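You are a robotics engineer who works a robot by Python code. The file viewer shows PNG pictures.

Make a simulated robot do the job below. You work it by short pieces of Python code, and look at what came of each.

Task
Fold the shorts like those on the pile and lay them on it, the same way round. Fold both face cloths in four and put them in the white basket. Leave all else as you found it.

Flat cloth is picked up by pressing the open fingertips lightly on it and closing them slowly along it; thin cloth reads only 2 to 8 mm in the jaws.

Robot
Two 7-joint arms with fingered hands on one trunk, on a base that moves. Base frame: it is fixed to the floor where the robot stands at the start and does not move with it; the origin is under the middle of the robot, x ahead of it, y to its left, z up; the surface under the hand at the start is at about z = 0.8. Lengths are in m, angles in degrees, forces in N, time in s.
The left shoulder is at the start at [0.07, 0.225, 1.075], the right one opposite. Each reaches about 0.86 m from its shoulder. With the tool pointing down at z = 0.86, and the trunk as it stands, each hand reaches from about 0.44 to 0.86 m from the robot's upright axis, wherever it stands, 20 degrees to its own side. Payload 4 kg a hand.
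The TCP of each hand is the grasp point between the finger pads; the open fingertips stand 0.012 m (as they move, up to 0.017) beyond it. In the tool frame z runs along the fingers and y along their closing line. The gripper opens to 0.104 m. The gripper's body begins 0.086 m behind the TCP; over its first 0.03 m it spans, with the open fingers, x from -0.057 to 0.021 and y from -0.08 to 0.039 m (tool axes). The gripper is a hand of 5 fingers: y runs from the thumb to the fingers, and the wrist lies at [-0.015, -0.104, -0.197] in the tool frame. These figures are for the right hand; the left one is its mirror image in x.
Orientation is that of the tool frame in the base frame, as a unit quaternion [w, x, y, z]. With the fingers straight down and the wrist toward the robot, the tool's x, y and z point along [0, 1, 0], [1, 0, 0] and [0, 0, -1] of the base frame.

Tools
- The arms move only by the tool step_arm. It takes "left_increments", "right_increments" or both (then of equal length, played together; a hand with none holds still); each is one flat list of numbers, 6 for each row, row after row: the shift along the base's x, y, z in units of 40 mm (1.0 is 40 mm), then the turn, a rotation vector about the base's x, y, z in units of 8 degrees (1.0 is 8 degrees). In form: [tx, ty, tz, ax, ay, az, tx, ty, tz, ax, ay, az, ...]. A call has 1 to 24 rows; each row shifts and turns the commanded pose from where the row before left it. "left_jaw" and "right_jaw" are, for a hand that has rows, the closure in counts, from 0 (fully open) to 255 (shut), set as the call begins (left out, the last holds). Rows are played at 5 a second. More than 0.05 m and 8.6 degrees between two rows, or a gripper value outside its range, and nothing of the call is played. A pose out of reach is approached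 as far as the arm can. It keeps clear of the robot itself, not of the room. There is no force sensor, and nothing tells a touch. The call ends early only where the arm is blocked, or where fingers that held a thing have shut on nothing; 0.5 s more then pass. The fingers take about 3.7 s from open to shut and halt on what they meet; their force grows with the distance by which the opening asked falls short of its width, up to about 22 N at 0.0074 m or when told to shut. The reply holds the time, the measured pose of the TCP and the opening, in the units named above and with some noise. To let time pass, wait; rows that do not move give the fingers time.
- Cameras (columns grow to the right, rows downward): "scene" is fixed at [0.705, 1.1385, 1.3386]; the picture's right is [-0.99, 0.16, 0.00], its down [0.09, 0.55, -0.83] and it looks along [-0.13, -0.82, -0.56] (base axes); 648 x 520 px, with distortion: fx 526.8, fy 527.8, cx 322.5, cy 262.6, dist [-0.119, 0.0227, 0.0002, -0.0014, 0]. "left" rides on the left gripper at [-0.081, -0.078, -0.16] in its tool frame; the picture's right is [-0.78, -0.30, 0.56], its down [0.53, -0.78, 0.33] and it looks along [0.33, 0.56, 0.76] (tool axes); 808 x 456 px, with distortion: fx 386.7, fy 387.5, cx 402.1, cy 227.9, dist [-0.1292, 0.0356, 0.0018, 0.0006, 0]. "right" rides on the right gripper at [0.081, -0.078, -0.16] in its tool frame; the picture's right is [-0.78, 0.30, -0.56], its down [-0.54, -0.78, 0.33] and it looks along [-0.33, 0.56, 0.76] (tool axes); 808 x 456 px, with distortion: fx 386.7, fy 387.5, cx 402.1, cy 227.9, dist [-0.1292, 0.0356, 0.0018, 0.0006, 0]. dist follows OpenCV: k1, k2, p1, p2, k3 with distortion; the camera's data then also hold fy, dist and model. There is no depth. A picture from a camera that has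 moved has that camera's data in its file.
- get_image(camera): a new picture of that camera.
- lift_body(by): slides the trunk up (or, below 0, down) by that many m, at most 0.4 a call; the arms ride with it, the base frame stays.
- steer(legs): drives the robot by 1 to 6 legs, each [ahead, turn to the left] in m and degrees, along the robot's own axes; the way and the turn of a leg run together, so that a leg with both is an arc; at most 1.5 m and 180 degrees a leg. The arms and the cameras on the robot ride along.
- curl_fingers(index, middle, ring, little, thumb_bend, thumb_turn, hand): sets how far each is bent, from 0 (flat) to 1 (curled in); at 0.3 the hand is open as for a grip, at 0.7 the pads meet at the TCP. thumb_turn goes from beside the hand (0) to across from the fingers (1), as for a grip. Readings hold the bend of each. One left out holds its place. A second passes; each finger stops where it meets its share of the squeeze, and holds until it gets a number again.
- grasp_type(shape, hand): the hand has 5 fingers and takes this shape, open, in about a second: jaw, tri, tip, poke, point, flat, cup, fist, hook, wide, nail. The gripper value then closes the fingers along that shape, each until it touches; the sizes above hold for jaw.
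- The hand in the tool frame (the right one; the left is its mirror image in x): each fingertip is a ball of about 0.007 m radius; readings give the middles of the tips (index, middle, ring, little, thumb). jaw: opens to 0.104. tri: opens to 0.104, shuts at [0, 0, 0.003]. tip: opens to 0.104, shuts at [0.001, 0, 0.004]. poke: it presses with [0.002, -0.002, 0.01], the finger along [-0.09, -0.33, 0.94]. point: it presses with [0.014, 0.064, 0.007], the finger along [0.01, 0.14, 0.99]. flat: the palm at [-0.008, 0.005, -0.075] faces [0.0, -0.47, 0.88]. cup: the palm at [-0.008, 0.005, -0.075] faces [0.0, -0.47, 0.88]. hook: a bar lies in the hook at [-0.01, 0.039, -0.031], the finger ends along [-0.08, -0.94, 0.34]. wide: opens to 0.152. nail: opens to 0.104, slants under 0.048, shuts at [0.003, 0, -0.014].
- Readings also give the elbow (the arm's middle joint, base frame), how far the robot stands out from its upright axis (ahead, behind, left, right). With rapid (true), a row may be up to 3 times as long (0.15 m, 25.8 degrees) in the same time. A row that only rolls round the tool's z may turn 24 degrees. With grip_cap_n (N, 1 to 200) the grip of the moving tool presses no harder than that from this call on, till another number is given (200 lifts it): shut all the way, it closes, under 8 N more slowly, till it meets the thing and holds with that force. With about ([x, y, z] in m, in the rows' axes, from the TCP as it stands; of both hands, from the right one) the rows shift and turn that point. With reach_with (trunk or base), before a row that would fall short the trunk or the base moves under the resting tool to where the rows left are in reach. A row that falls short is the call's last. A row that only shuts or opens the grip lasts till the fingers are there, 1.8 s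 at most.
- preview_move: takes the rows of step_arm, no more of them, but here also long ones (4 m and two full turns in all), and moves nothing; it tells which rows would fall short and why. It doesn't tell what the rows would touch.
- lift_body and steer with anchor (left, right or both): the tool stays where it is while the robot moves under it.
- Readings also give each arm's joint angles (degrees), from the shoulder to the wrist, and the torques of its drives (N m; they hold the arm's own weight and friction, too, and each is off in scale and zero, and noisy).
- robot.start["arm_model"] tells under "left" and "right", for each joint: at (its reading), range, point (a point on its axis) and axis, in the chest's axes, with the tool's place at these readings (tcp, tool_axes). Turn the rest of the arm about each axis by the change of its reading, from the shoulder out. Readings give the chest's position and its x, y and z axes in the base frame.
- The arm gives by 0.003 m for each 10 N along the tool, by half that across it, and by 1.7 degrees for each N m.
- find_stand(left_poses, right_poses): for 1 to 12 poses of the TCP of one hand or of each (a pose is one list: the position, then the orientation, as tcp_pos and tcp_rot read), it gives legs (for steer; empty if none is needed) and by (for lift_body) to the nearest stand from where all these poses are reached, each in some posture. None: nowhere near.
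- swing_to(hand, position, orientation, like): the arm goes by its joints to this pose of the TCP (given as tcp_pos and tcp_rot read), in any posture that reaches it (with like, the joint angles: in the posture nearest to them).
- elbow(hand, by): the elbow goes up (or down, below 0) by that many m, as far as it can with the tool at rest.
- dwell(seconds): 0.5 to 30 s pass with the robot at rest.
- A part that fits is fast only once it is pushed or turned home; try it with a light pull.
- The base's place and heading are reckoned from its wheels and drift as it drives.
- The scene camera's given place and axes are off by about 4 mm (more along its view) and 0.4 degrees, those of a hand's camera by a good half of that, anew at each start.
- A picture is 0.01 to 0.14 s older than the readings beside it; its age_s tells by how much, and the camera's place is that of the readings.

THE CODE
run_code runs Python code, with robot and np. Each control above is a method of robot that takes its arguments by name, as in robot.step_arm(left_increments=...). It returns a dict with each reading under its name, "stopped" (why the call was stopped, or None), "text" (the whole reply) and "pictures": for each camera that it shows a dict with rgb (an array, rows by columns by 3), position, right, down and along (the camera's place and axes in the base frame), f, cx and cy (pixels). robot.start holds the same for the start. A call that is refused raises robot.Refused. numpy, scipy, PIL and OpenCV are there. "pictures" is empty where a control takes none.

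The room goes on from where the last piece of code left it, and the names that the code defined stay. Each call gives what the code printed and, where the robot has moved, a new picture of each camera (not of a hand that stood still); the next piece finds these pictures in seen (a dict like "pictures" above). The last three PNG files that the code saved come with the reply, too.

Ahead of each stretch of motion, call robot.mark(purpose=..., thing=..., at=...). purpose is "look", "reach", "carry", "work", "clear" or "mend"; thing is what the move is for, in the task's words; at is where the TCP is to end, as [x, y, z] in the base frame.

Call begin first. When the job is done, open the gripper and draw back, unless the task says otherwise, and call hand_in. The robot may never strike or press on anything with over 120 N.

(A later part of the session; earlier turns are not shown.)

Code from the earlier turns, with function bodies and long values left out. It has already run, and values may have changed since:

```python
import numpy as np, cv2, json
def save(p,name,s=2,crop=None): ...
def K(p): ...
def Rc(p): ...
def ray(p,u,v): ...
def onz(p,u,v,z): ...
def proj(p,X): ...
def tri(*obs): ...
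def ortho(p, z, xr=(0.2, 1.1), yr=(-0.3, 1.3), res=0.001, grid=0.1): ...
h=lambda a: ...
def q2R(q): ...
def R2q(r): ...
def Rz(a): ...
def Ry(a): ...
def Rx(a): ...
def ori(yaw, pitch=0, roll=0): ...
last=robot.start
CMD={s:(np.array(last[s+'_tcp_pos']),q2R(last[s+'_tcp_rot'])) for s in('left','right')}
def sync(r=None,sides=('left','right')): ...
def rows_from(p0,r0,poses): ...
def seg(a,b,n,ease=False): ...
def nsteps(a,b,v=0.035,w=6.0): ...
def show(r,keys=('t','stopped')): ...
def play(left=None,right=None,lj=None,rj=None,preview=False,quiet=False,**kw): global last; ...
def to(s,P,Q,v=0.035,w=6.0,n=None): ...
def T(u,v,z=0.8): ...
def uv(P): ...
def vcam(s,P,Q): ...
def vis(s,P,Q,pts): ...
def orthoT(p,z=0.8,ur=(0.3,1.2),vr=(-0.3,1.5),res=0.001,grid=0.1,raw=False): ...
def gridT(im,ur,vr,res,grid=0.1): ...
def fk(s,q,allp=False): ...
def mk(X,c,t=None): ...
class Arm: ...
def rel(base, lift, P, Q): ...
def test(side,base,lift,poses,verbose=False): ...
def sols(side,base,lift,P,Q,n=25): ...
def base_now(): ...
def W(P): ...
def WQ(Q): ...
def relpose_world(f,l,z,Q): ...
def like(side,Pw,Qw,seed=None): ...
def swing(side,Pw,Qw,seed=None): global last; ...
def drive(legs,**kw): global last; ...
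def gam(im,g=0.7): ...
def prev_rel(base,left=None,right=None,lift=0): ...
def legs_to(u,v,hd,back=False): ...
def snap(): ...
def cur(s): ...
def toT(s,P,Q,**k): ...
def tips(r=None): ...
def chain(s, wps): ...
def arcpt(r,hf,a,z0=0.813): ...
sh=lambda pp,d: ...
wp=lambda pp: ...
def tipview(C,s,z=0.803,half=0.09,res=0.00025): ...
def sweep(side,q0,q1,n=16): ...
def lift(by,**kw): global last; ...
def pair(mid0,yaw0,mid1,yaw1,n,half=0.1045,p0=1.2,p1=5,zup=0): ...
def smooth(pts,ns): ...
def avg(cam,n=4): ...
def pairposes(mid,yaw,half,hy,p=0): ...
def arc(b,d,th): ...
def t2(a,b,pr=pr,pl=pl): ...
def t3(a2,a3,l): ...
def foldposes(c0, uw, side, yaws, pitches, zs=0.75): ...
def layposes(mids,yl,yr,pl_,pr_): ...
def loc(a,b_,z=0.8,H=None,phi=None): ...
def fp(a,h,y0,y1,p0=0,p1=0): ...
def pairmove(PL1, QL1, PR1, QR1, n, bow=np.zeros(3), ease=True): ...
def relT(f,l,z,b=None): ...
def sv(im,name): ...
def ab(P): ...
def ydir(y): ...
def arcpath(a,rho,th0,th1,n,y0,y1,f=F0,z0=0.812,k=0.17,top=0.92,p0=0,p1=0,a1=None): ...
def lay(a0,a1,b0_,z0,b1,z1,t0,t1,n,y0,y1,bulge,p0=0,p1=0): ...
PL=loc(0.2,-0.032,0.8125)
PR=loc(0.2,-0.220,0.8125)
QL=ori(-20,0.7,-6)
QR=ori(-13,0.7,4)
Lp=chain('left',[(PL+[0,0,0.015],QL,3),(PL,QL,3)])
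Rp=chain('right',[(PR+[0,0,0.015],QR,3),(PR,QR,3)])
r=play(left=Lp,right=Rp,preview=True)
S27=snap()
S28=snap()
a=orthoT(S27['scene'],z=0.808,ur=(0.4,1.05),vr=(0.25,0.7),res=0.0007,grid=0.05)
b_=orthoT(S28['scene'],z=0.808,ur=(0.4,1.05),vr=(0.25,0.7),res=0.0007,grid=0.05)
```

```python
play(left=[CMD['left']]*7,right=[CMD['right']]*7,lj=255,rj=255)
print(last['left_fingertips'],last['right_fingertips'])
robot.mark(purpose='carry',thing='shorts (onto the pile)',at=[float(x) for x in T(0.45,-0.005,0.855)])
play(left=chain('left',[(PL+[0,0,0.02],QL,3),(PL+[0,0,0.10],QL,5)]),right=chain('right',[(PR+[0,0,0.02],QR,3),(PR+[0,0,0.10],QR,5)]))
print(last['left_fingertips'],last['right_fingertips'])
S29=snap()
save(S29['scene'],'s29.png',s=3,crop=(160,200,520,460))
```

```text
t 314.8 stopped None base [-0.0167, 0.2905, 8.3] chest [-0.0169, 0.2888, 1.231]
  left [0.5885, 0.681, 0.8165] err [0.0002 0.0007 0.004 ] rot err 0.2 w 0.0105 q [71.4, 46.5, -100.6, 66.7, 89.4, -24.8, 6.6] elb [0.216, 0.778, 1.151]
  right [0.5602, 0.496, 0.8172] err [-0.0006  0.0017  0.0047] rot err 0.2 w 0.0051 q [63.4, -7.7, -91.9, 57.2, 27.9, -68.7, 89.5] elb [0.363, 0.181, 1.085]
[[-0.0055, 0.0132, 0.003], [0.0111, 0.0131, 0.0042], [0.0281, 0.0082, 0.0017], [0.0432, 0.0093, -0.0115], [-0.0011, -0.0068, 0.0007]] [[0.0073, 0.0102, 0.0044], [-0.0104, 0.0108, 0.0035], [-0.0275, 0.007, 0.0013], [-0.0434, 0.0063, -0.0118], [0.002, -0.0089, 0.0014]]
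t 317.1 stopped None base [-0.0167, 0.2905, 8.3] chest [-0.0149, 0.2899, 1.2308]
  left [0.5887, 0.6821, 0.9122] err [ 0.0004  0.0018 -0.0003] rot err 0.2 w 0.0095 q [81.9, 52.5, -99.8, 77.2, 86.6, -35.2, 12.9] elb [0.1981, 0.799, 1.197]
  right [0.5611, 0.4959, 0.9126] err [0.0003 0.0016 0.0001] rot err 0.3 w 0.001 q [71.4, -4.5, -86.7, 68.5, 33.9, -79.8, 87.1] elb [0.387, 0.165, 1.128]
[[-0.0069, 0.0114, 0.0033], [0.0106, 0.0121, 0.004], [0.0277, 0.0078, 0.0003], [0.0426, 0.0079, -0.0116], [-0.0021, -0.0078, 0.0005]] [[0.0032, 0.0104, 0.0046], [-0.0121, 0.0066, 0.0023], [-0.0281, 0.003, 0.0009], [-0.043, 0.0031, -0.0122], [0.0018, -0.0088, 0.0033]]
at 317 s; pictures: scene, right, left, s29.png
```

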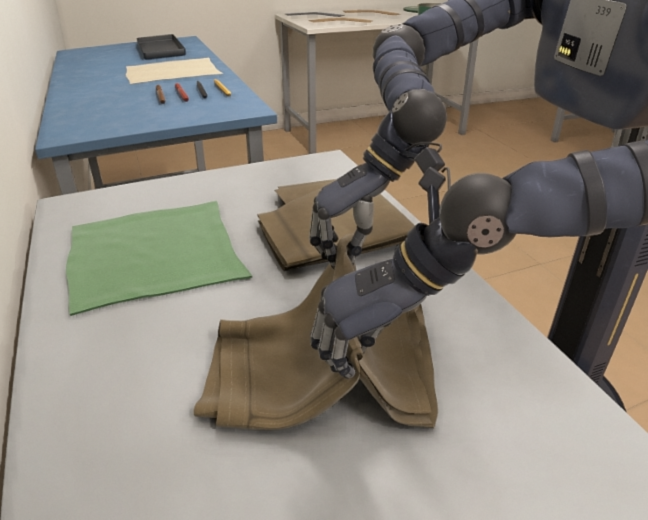

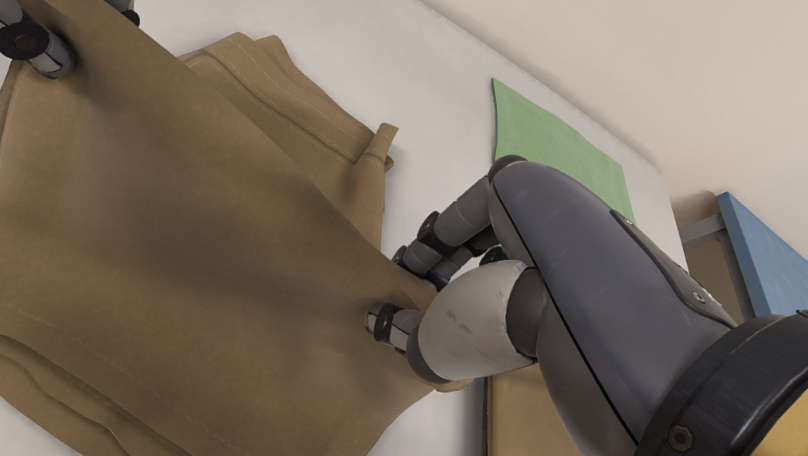

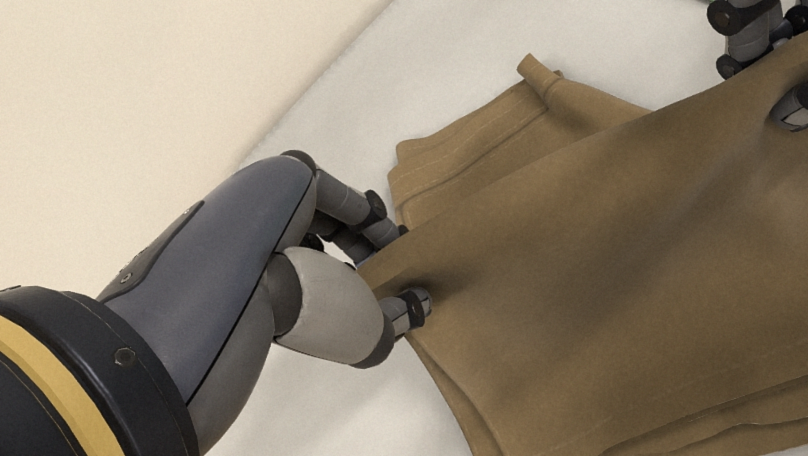

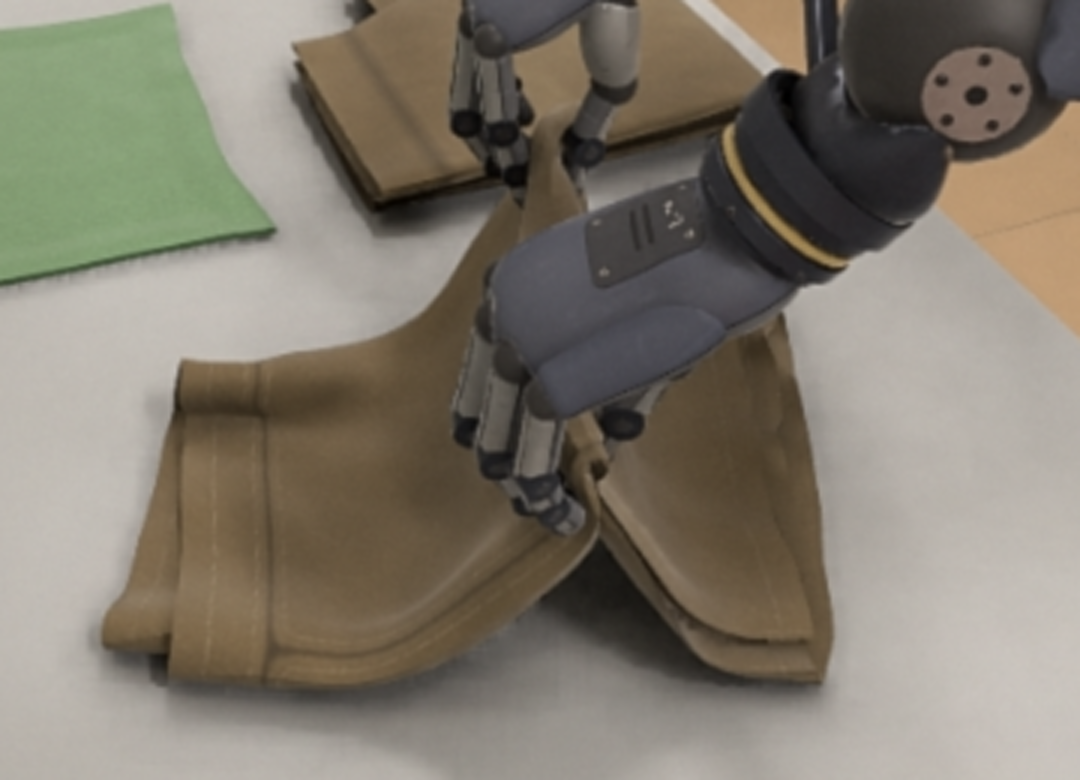

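```python
def pairpose(mid,yaw,pitch,half=0.094):
    d=Rz(yaw).apply([0,half,0]);m=np.array(mid)
    return (m+d,ori(yaw+0.8,pitch,-6)),(m-d,ori(yaw+7.8,pitch,4))
mid0=(PL+PR)/2;print(mid0,np.linalg.norm(PL-PR))
def ppath(keys,ns):
    # keys rows: u,v,z,yaw,pitch
    rows=smooth(keys,ns);A_=[];B_=[]
    for u,v,z,y,p in rows:
        a,b_=pairpose((u,v,z),y,p);A_.append((W(a[0]),WQ(a[1])));B_.append((W(b_[0]),WQ(b_[1])))
    return A_,B_
k0=[mid0[0],mid0[1],0.9125,-20.8,0.7];k1=[mid0[0]+0.008,mid0[1],1.02,-20.8,0.7];k2=[mid0[0]+0.02,mid0[1]-0.02,1.105,-19,2]
Lp,Rp=ppath([k0,k1,k2],[6,5])
r=play(left=Lp,right=Rp,preview=True)
if 'every row is in reach' in r['text']:
    play(left=Lp,right=Rp)
    print(last['left_fingertips'],last['right_fingertips'])
    S30=snap()
    save(S30['scene'],'s30.png',s=3,crop=(160,120,520,440))
```

```text
[0.68722166 0.45019057 0.8125    ] 0.18799999999999997
every row is in reach
left fingertips at the last pose, as now bent (base frame): [[0.62, 0.658, 1.103], [0.622, 0.676, 1.1], [0.62, 0.693, 1.103], [0.621, 0.71, 1.113], [0.602, 0.665, 1.104]]
right fingertips at the last pose, as now bent (base frame): [[0.597, 0.483, 1.101], [0.595, 0.468, 1.102], [0.591, 0.452, 1.102], [0.591, 0.436, 1.114], [0.578, 0.482, 1.102]]
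t 320.5 stopped None base [-0.0167, 0.2905, 8.3] chest [-0.015, 0.2896, 1.2307]
  left [0.6093, 0.6664, 1.1046] err [ 0.0001  0.001  -0.0004] rot err 0.4 w 0.0095 q [100.7, 51.1, -95.2, 78.3, 91.9, -55.5, 16.0] elb [0.204, 0.795, 1.27]
  right [0.587, 0.4794, 1.1054] err [-0.0005  0.0008  0.0004] rot err 0.3 w 0.0 q [95.0, -1.0, -84.7, 71.1, 55.6, -85.6, 79.9] elb [0.407, 0.148, 1.262]
[[-0.0069, 0.0114, 0.0033], [0.0106, 0.0121, 0.004], [0.0277, 0.0078, 0.0003], [0.0426, 0.0079, -0.0116], [-0.0021, -0.0078, 0.0005]] [[0.004, 0.0091, 0.0054], [-0.0109, 0.0072, 0.0048], [-0.0281, 0.0016, 0.0006], [-0.0426, 0.0024, -0.0123], [0.0034, -0.009, 0.0033]]
at 321 s; pictures: scene, right, left, s30.png
```

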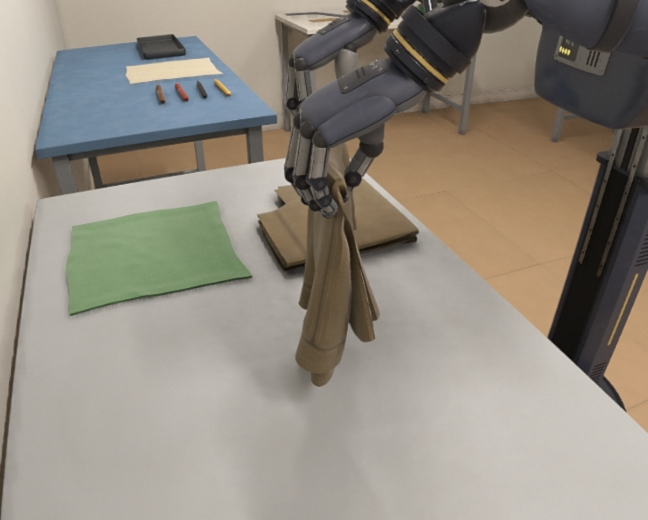

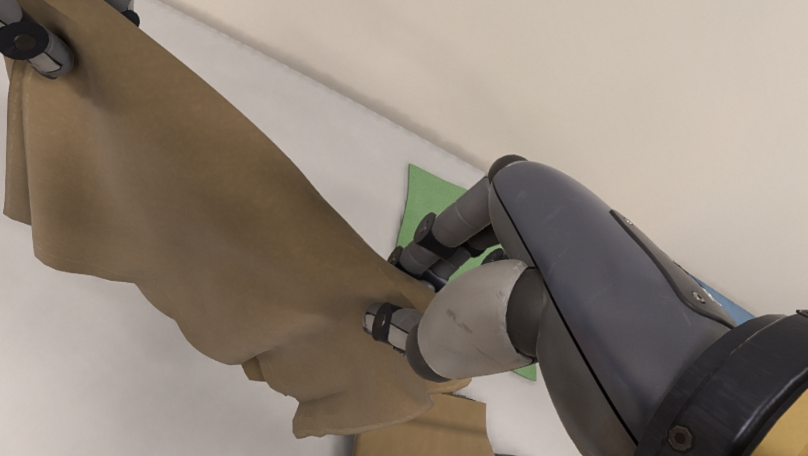

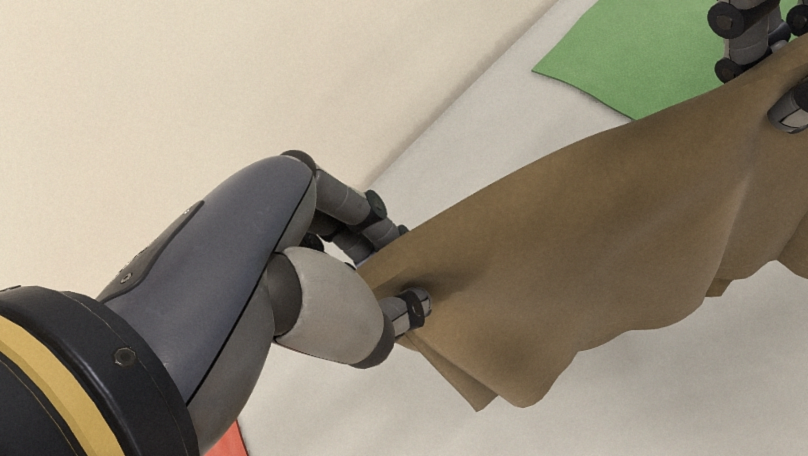

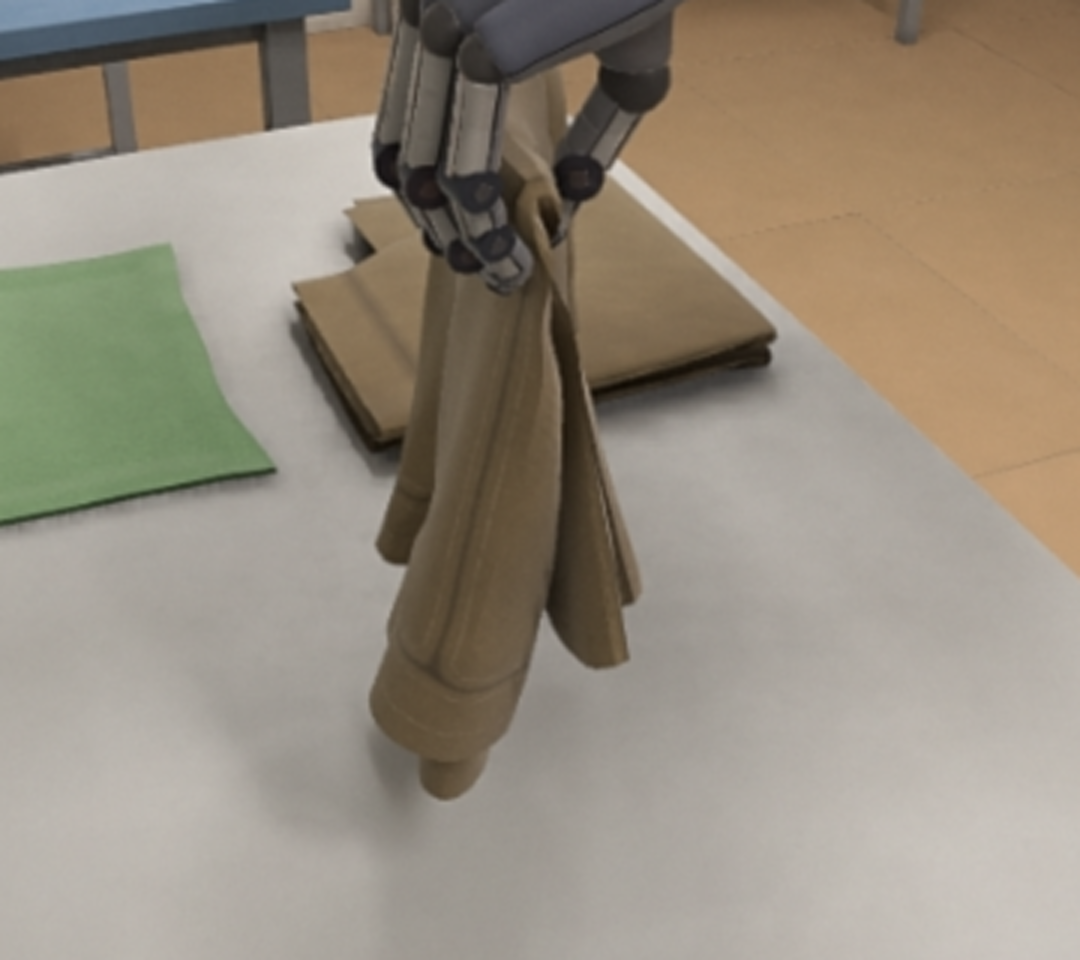

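```python
VM=0.094
keys=[k2,[0.745,0.27,1.118,-9,7],[0.757,0.12,1.112,-1.5,10],[0.745,VM,1.065,-0.8,12],[0.68,VM,1.01,-0.8,14],[0.60,VM,0.95,-0.8,16],[0.52,VM,0.895,-0.8,18],[0.452,VM+0.001,0.858,-0.8,20]]
Lp,Rp=ppath(keys,[6,6,3,4,4,4,5])
r=play(left=Lp[1::2]+[Lp[-1]],right=Rp[1::2]+[Rp[-1]],preview=True)
if 'every row is in reach' in r['text']:
    play(left=Lp[:19],right=Rp[:19])
    print(last['left_fingertips'],last['right_fingertips'])
    S31=snap()
    save(S31['scene'],'s31.png',s=4,crop=(180,60,460,320))
```

```text
every row is in reach
left fingertips at the last pose, as now bent (base frame): [[0.416, 0.279, 0.86], [0.413, 0.297, 0.857], [0.405, 0.312, 0.858], [0.398, 0.328, 0.868], [0.397, 0.28, 0.855]]
right fingertips at the last pose, as now bent (base frame): [[0.448, 0.106, 0.857], [0.451, 0.092, 0.856], [0.452, 0.074, 0.856], [0.453, 0.057, 0.867], [0.432, 0.1, 0.853]]
t 328.1 stopped None base [-0.0167, 0.2905, 8.3] chest [-0.0149, 0.2893, 1.2312]
  left [0.6244, 0.3303, 1.0102] err [-0.0007  0.0004  0.0002] rot err 0.5 w 0.0068 q [96.4, 9.3, -108.2, 87.3, 43.3, -67.1, 101.3] elb [0.341, 0.602, 1.262]
  right [0.6627, 0.147, 1.0098] err [-0.0002  0.0013 -0.0002] rot err 0.2 w 0.0 q [75.9, 55.6, -80.7, 98.1, 52.3, -45.0, 44.4] elb [0.318, -0.154, 1.185]
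[[-0.0042, 0.0115, 0.0045], [0.0108, 0.0113, 0.0046], [0.0265, 0.0072, 0.001], [0.0426, 0.0079, -0.0116], [-0.0004, -0.0069, 0.0005]] [[0.0042, 0.0099, 0.0066], [-0.0109, 0.0072, 0.0048], [-0.0281, 0.0016, 0.0006], [-0.0426, 0.0024, -0.0123], [0.0041, -0.0094, 0.0031]]
at 328 s; pictures: scene, right, left, s31.png
```

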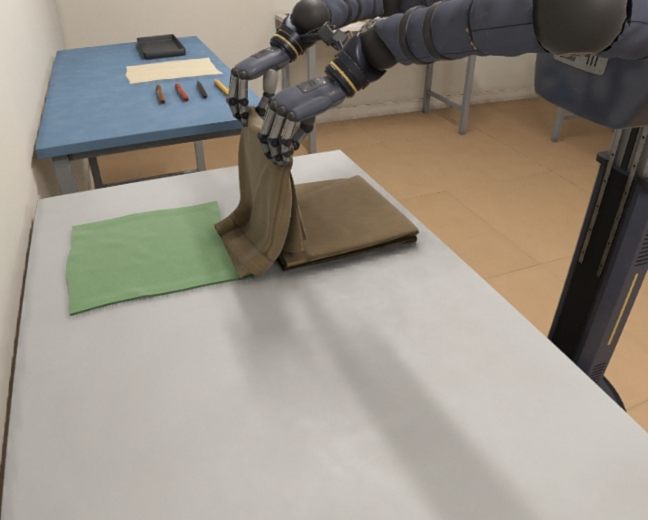

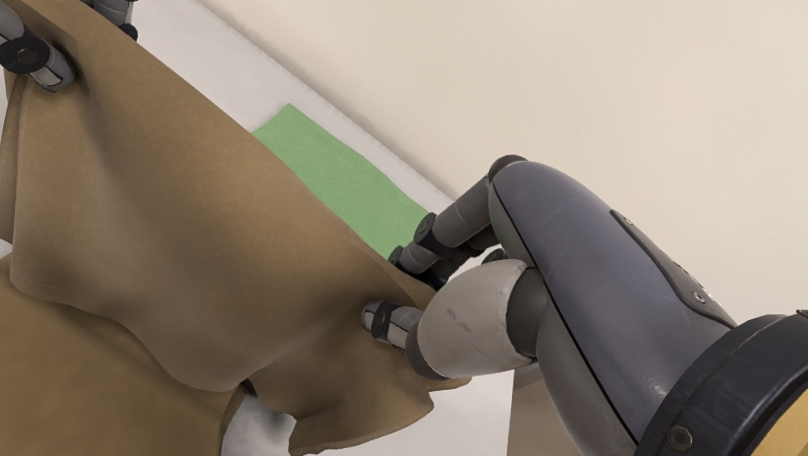

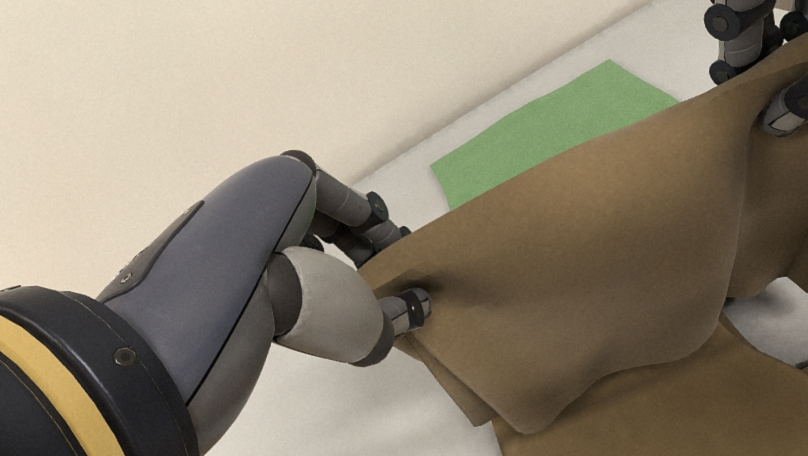

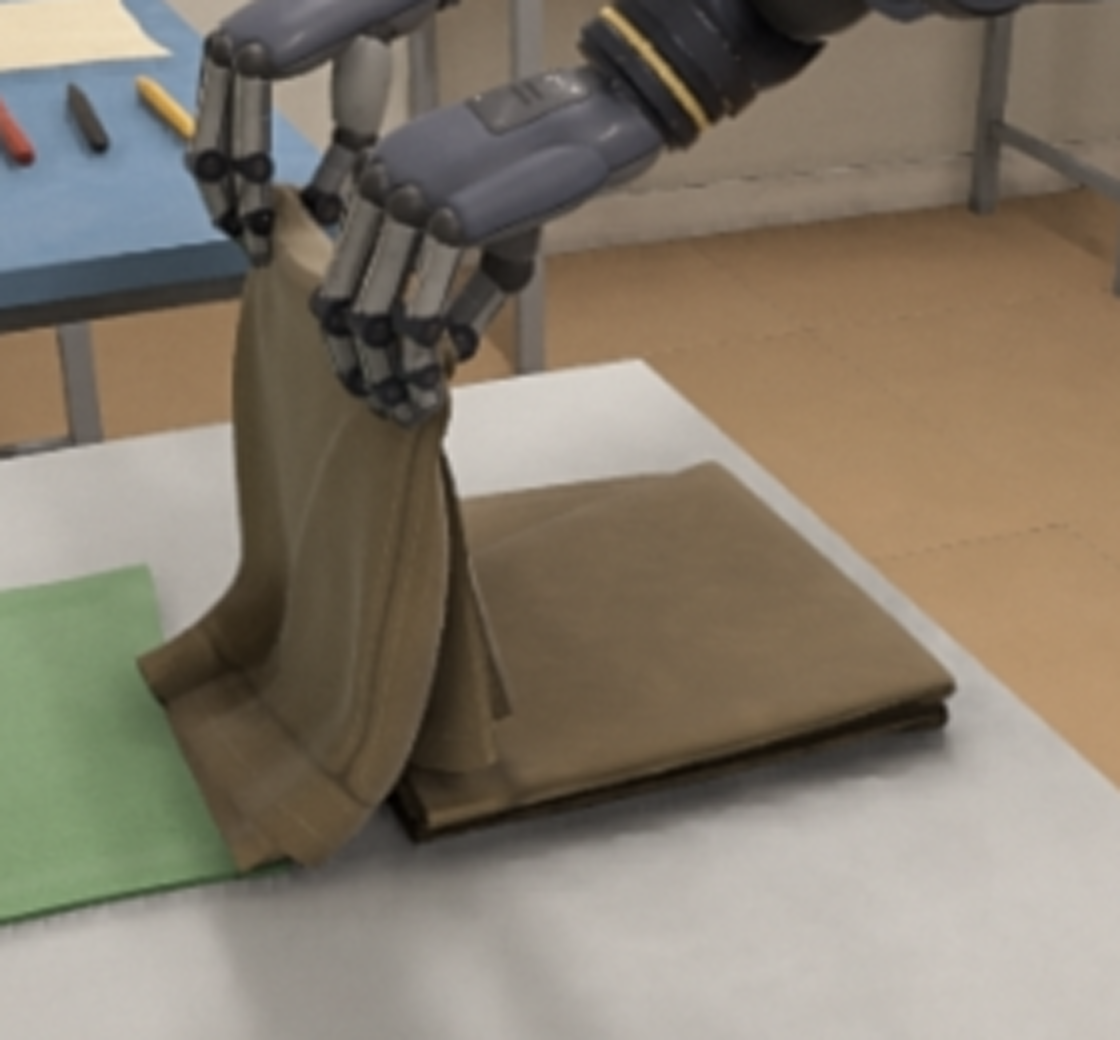

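```python
keys=[[0.68,VM,1.01,-0.8,14],[0.625,VM,0.982,-0.8,15],[0.56,VM,0.93,-0.8,17],[0.50,VM,0.887,-0.8,19]]
Lp,Rp=ppath(keys,[4,4,4])
play(left=Lp,right=Rp)
print(last['left_fingertips'],last['right_fingertips'])
S32=snap()
save(S32['scene'],'s32.png',s=5,crop=(220,110,470,300))
sv(orthoT(S32['left'],z=0.84,ur=(0.38,0.85),vr=(-0.12,0.35),res=0.0005,grid=0.05),'oL.png')
sv(orthoT(S32['right'],z=0.84,ur=(0.38,0.85),vr=(-0.15,0.32),res=0.0005,grid=0.05),'oR.png')
```

```text
t 335.3 stopped None base [-0.0167, 0.2905, 8.3] chest [-0.0147, 0.2895, 1.2308]
  left [0.4492, 0.2921, 0.8872] err [-0.      0.0008  0.0002] rot err 0.3 w 0.0061 q [79.7, 3.7, -118.2, 110.7, 18.1, -94.5, 127.8] elb [0.342, 0.571, 1.162]
  right [0.4865, 0.1087, 0.8875] err [-0.0006  0.0016  0.0005] rot err 0.3 w 0.0 q [44.0, 75.1, -80.8, 126.5, -2.4, -38.6, 85.3] elb [0.204, -0.224, 1.158]
[[-0.0073, 0.0114, 0.004], [0.0105, 0.0118, 0.0043], [0.0281, 0.007, 0.0011], [0.0429, 0.0066, -0.0128], [-0.0024, -0.0073, 0.0004]] [[0.0042, 0.0099, 0.0066], [-0.0109, 0.0072, 0.0048], [-0.0281, 0.0016, 0.0006], [-0.0426, 0.0024, -0.0123], [0.0041, -0.0094, 0.0031]]
at 335 s; pictures: scene, right, left, s32.png, oL.png, oR.png
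```

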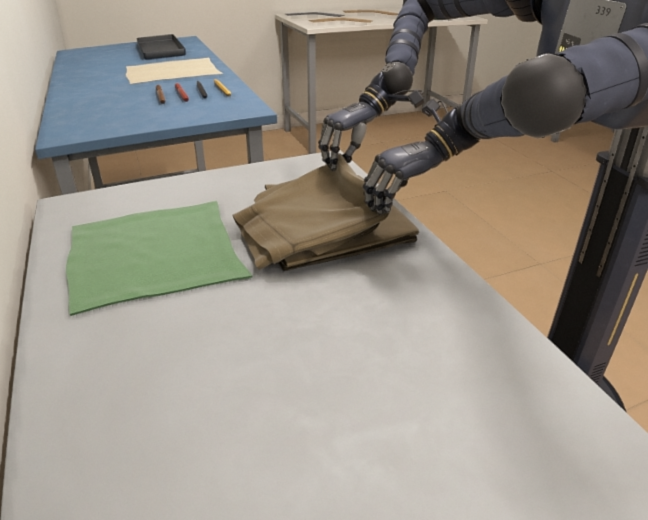

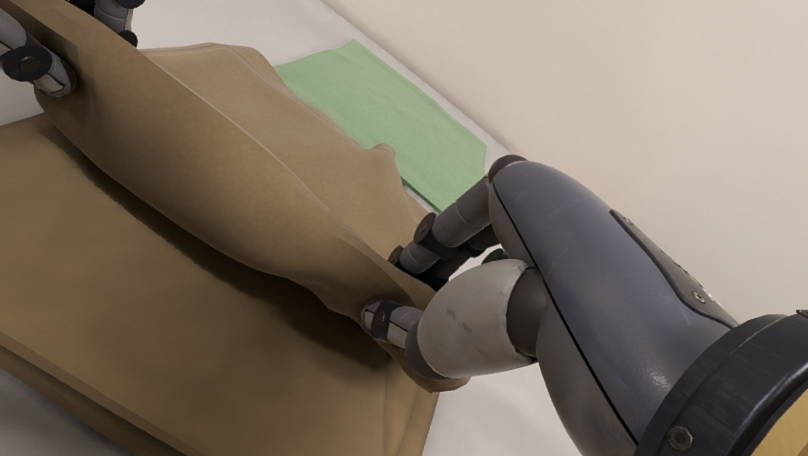

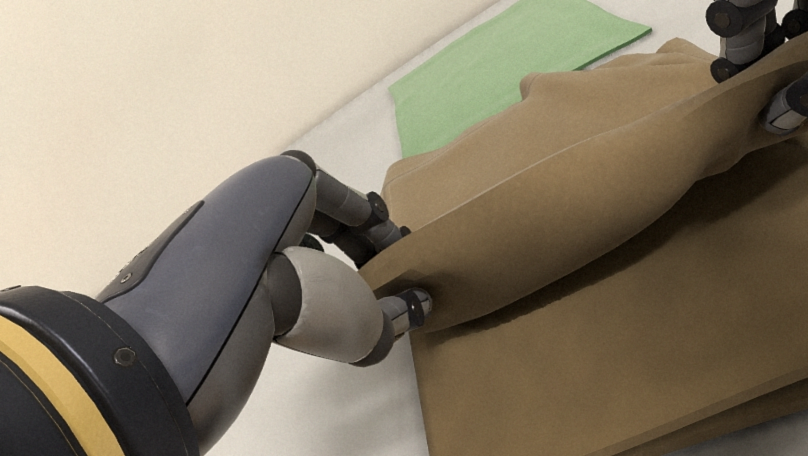

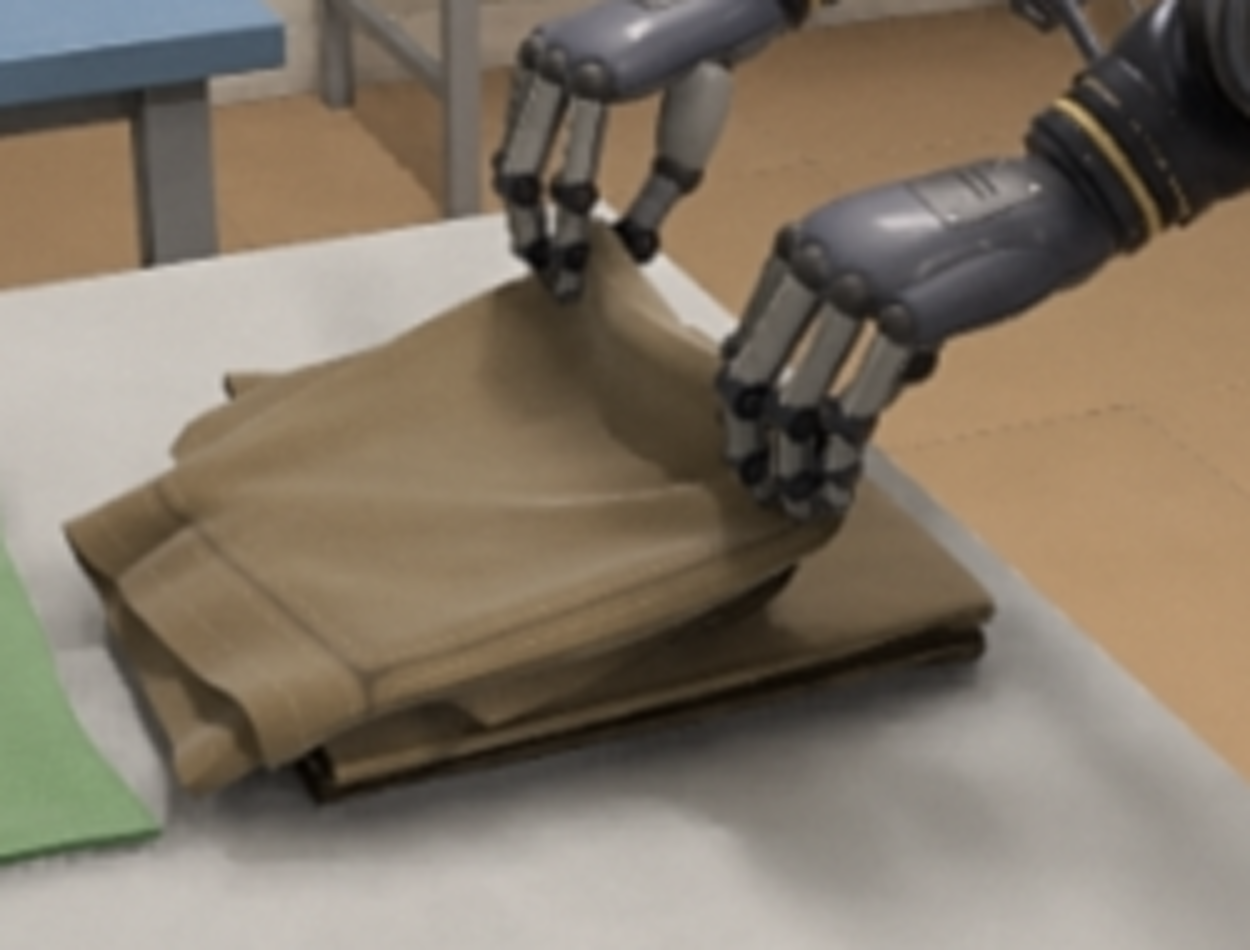

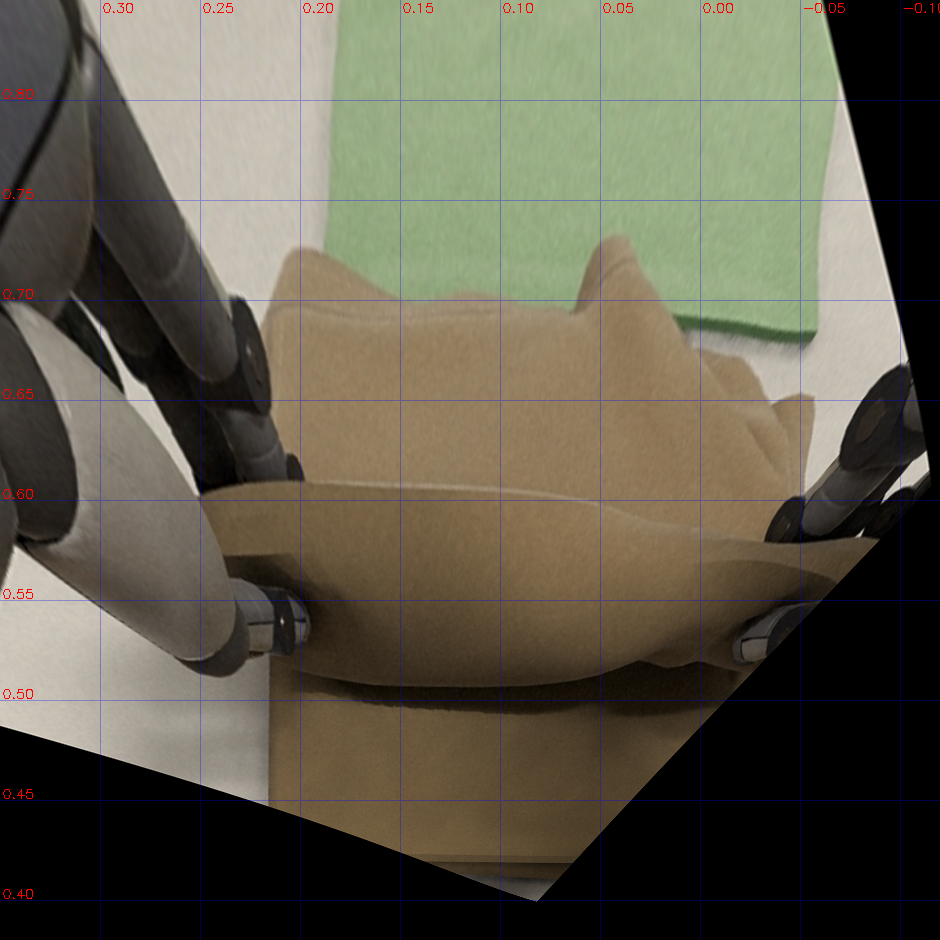

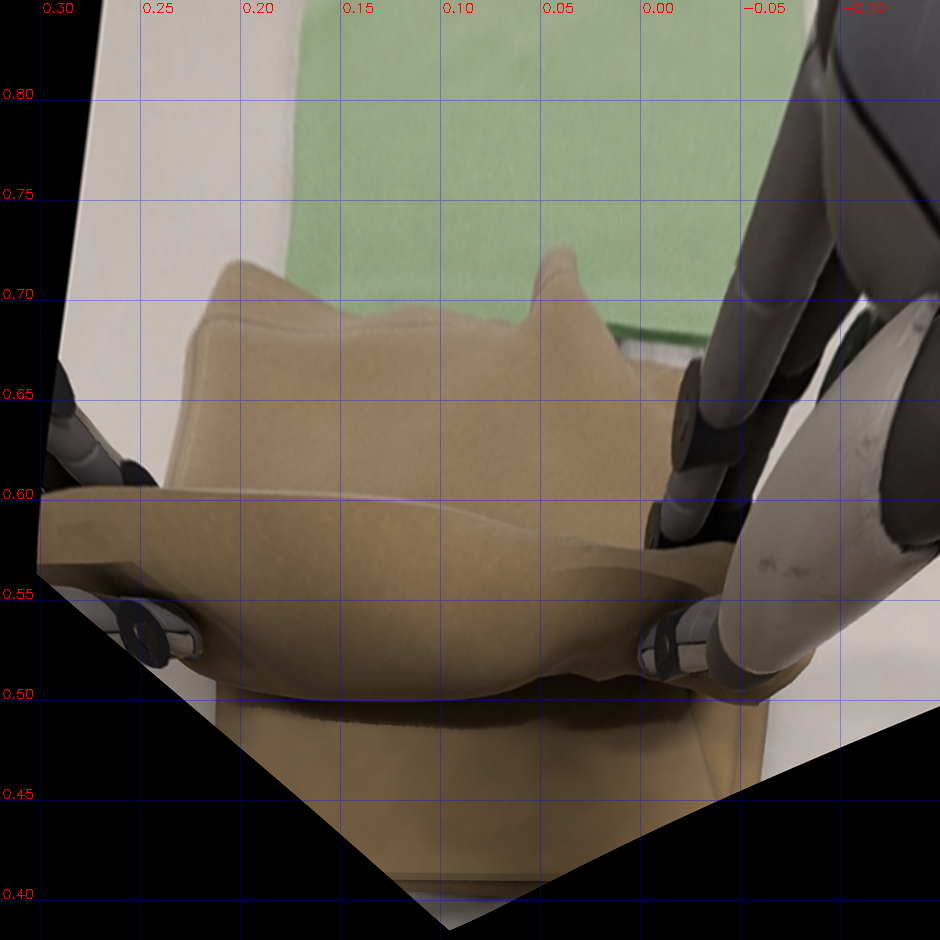

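```python
keys=[[0.50,VM,0.887,-0.8,19],[0.465,VM,0.867,-0.8,21],[0.444,VM,0.857,-0.8,23]]
Lp,Rp=ppath(keys,[3,3])
r=play(left=Lp,right=Rp,preview=True)
if 'every row is in reach' in r['text']:
    play(left=Lp,right=Rp)
    print(last['left_fingertips'],last['right_fingertips'])
    S33=snap()
    save(S33['scene'],'s33.png',s=5,crop=(220,110,470,300))
```

```text
every row is in reach
left fingertips at the last pose, as now bent (base frame): [[0.408, 0.276, 0.859], [0.405, 0.294, 0.856], [0.396, 0.31, 0.856], [0.389, 0.324, 0.867], [0.389, 0.277, 0.854]]
right fingertips at the last pose, as now bent (base frame): [[0.441, 0.104, 0.856], [0.443, 0.089, 0.856], [0.444, 0.071, 0.855], [0.445, 0.054, 0.866], [0.424, 0.098, 0.851]]
t 336.9 stopped None base [-0.0167, 0.2905, 8.3] chest [-0.0153, 0.2893, 1.2312]
  left [0.394, 0.2799, 0.8579] err [-0.0006  0.0007  0.0009] rot err 0.4 w 0.0061 q [69.2, 0.3, -121.0, 112.2, 7.3, -105.9, 129.1] elb [0.326, 0.55, 1.104]
  right [0.432, 0.0968, 0.8586] err [-0.0004  0.0017  0.0016] rot err 0.3 w 0.0 q [29.9, 78.4, -81.0, 129.5, -30.7, -40.7, 104.3] elb [0.175, -0.233, 1.159]
[[-0.0073, 0.0114, 0.004], [0.0113, 0.0126, 0.0046], [0.0281, 0.007, 0.0011], [0.0429, 0.0066, -0.0128], [-0.0024, -0.0073, 0.0004]] [[0.0042, 0.0099, 0.0066], [-0.0109, 0.0072, 0.0048], [-0.0281, 0.0016, 0.0006], [-0.0426, 0.0024, -0.0123], [0.0041, -0.0094, 0.0031]]
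at 337 s; pictures: scene, right, left, s33.png
```

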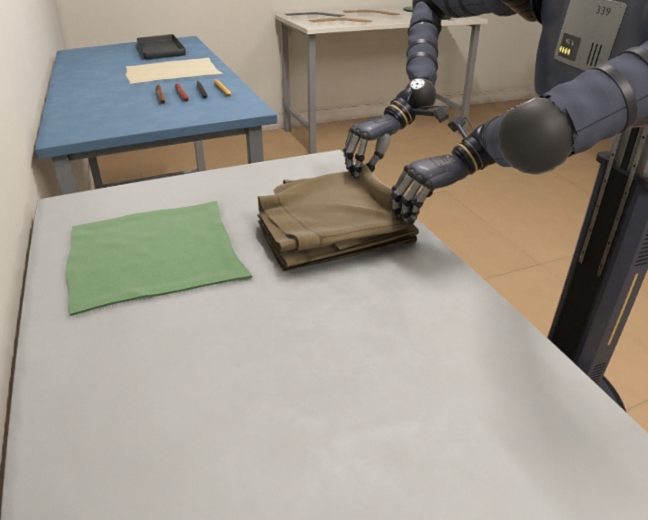

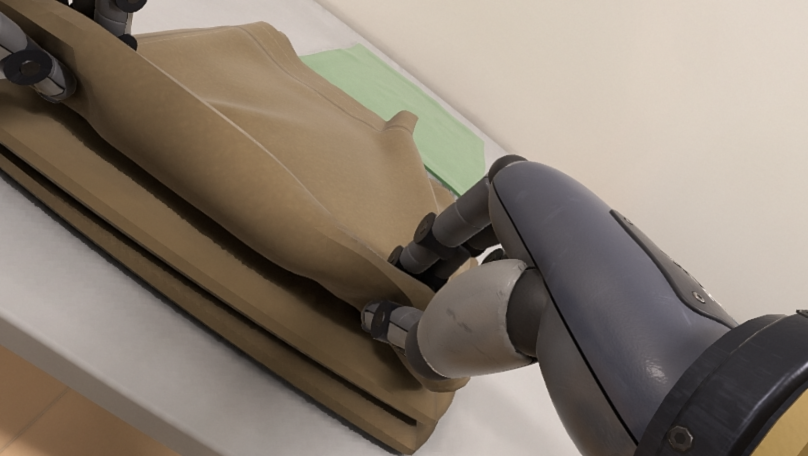

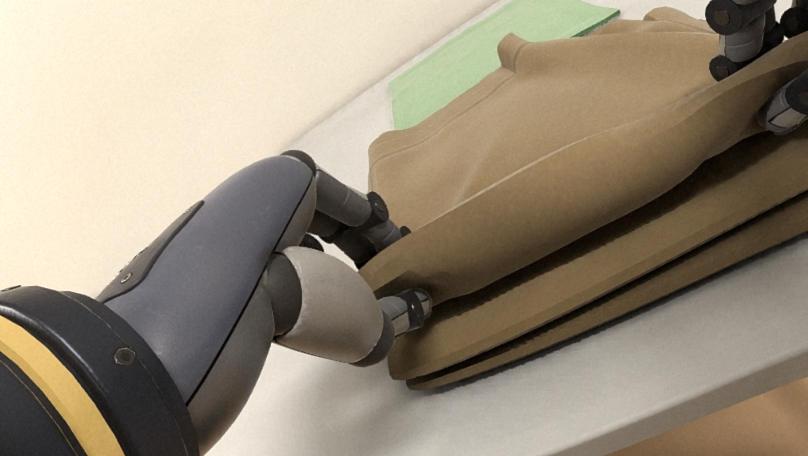

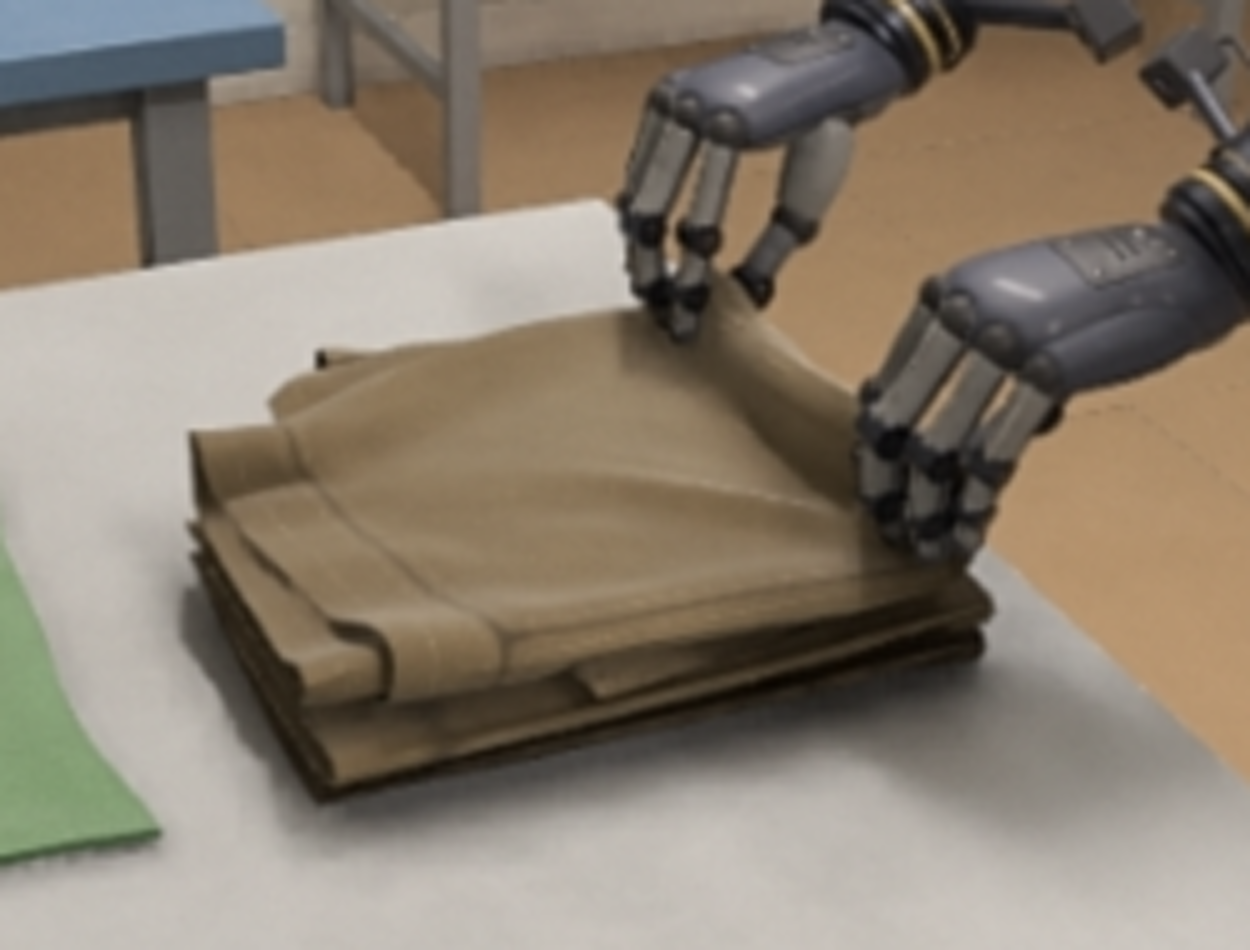

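```python
robot.mark(purpose='clear',thing='shorts (on the pile)',at=[float(x) for x in T(0.44,0.0,0.96)])
play(left=[CMD['left']]*12,right=[CMD['right']]*12,lj=30,rj=30)
S34=snap()
save(S34['scene'],'s34.png',s=5,crop=(220,110,470,300))
```

```text
t 340.7 stopped None base [-0.0167, 0.2905, 8.3] chest [-0.0154, 0.2891, 1.2311]
  left [0.394, 0.2806, 0.8576] err [-0.0006  0.0014  0.0006] rot err 0.4 w 0.0894 q [69.2, 0.5, -121.0, 112.2, 7.3, -105.8, 129.2] elb [0.326, 0.551, 1.104]
  right [0.4315, 0.0963, 0.858] err [-0.0009  0.0012  0.001 ] rot err 0.4 w 0.0932 q [29.9, 78.4, -81.1, 129.5, -30.5, -40.7, 104.2] elb [0.175, -0.233, 1.159]
at 341 s; pictures: scene, right, left, s34.png
```

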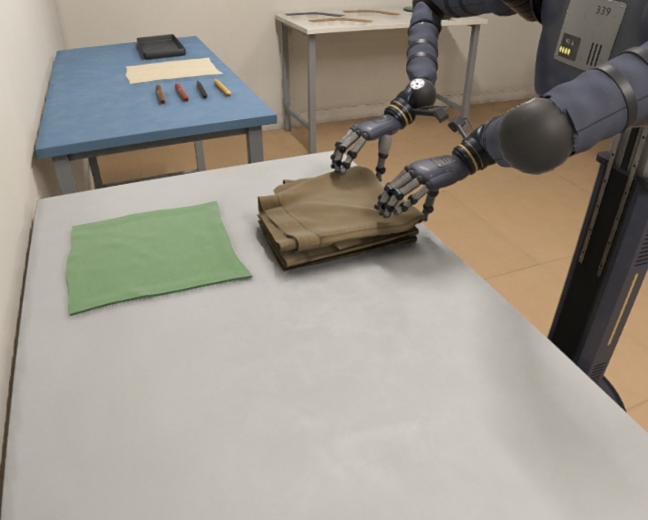

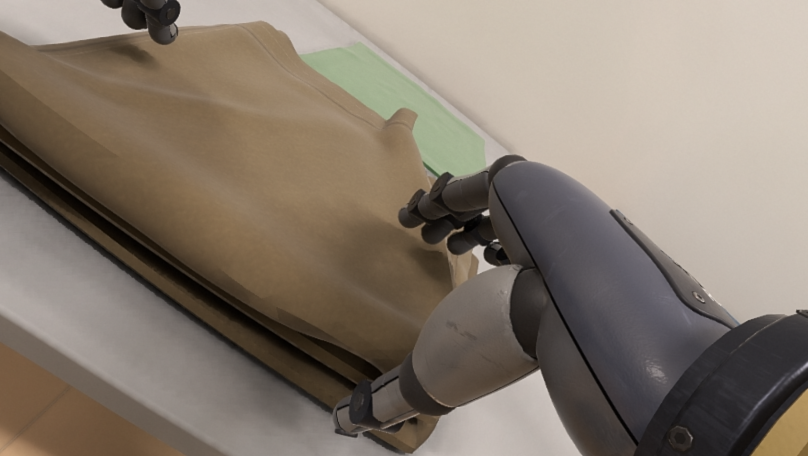

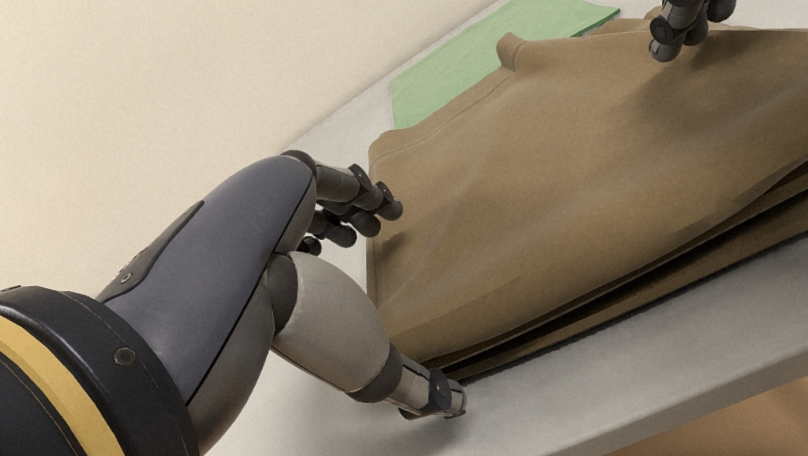

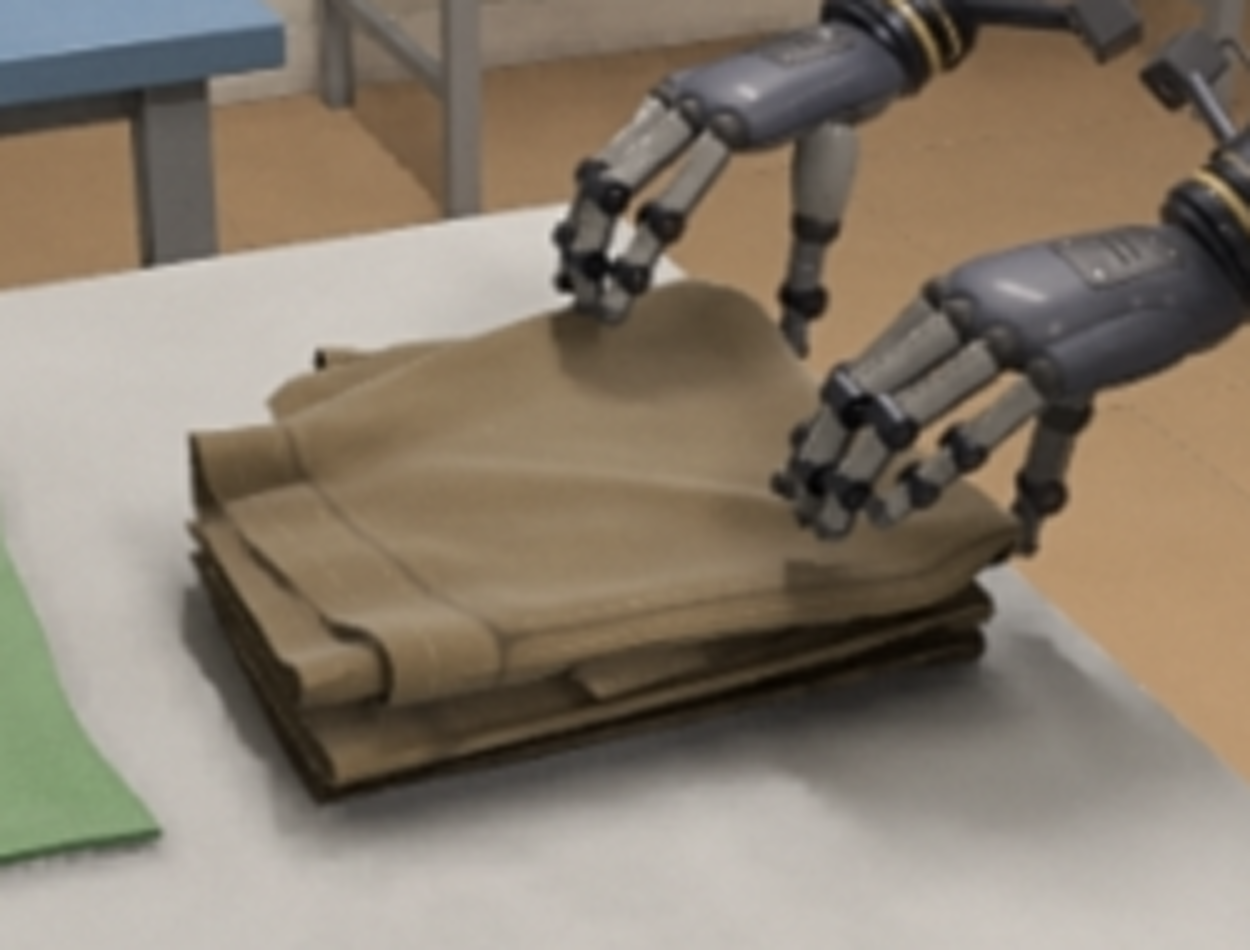

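```python
keys=[[0.444,VM,0.857,-0.8,23],[0.432,VM,0.885,-0.8,20],[0.435,VM,0.93,-0.8,12],[0.49,VM,1.02,-0.8,0]]
Lp,Rp=ppath(keys,[3,3,5])
r=play(left=Lp,right=Rp,preview=True)
if 'every row is in reach' in r['text']:
    play(left=Lp,right=Rp,lj=150,rj=150)
    S35=snap()
    save(avg('scene',4),'s35.png',s=5,crop=(220,130,470,300))
    sv(orthoT(S35['left'],z=0.845,ur=(0.35,0.8),vr=(-0.15,0.32),res=0.0005,grid=0.05),'oL.png')
    sv(orthoT(S35['right'],z=0.845,ur=(0.35,0.8),vr=(-0.15,0.32),res=0.0005,grid=0.05),'oR.png')
```

```text
every row is in reach
left fingertips at the last pose, as now bent (base frame): [[0.493, 0.296, 1.017], [0.489, 0.312, 1.015], [0.487, 0.328, 1.018], [0.478, 0.343, 1.031], [0.387, 0.279, 1.017]]
right fingertips at the last pose, as now bent (base frame): [[0.525, 0.129, 1.017], [0.531, 0.113, 1.016], [0.536, 0.098, 1.019], [0.538, 0.082, 1.032], [0.426, 0.088, 1.018]]
t 344.1 stopped None base [-0.0167, 0.2905, 8.3] chest [-0.0155, 0.289, 1.231]
  left [0.4392, 0.2903, 1.0207] err [-0.0003  0.0012  0.0007] rot err 0.3 w 0.0415 q [83.2, 11.3, -86.8, 114.9, 47.5, -99.4, 104.8] elb [0.338, 0.613, 1.193]
  right [0.4775, 0.1059, 1.0198] err [ 0.0002  0.001  -0.0002] rot err 0.1 w 0.0428 q [65.2, 74.8, -65.9, 130.5, 61.2, -65.2, 48.9] elb [0.227, -0.22, 1.195]
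at 344 s; pictures: scene, right, left, s35.png, oL.png, oR.png
```

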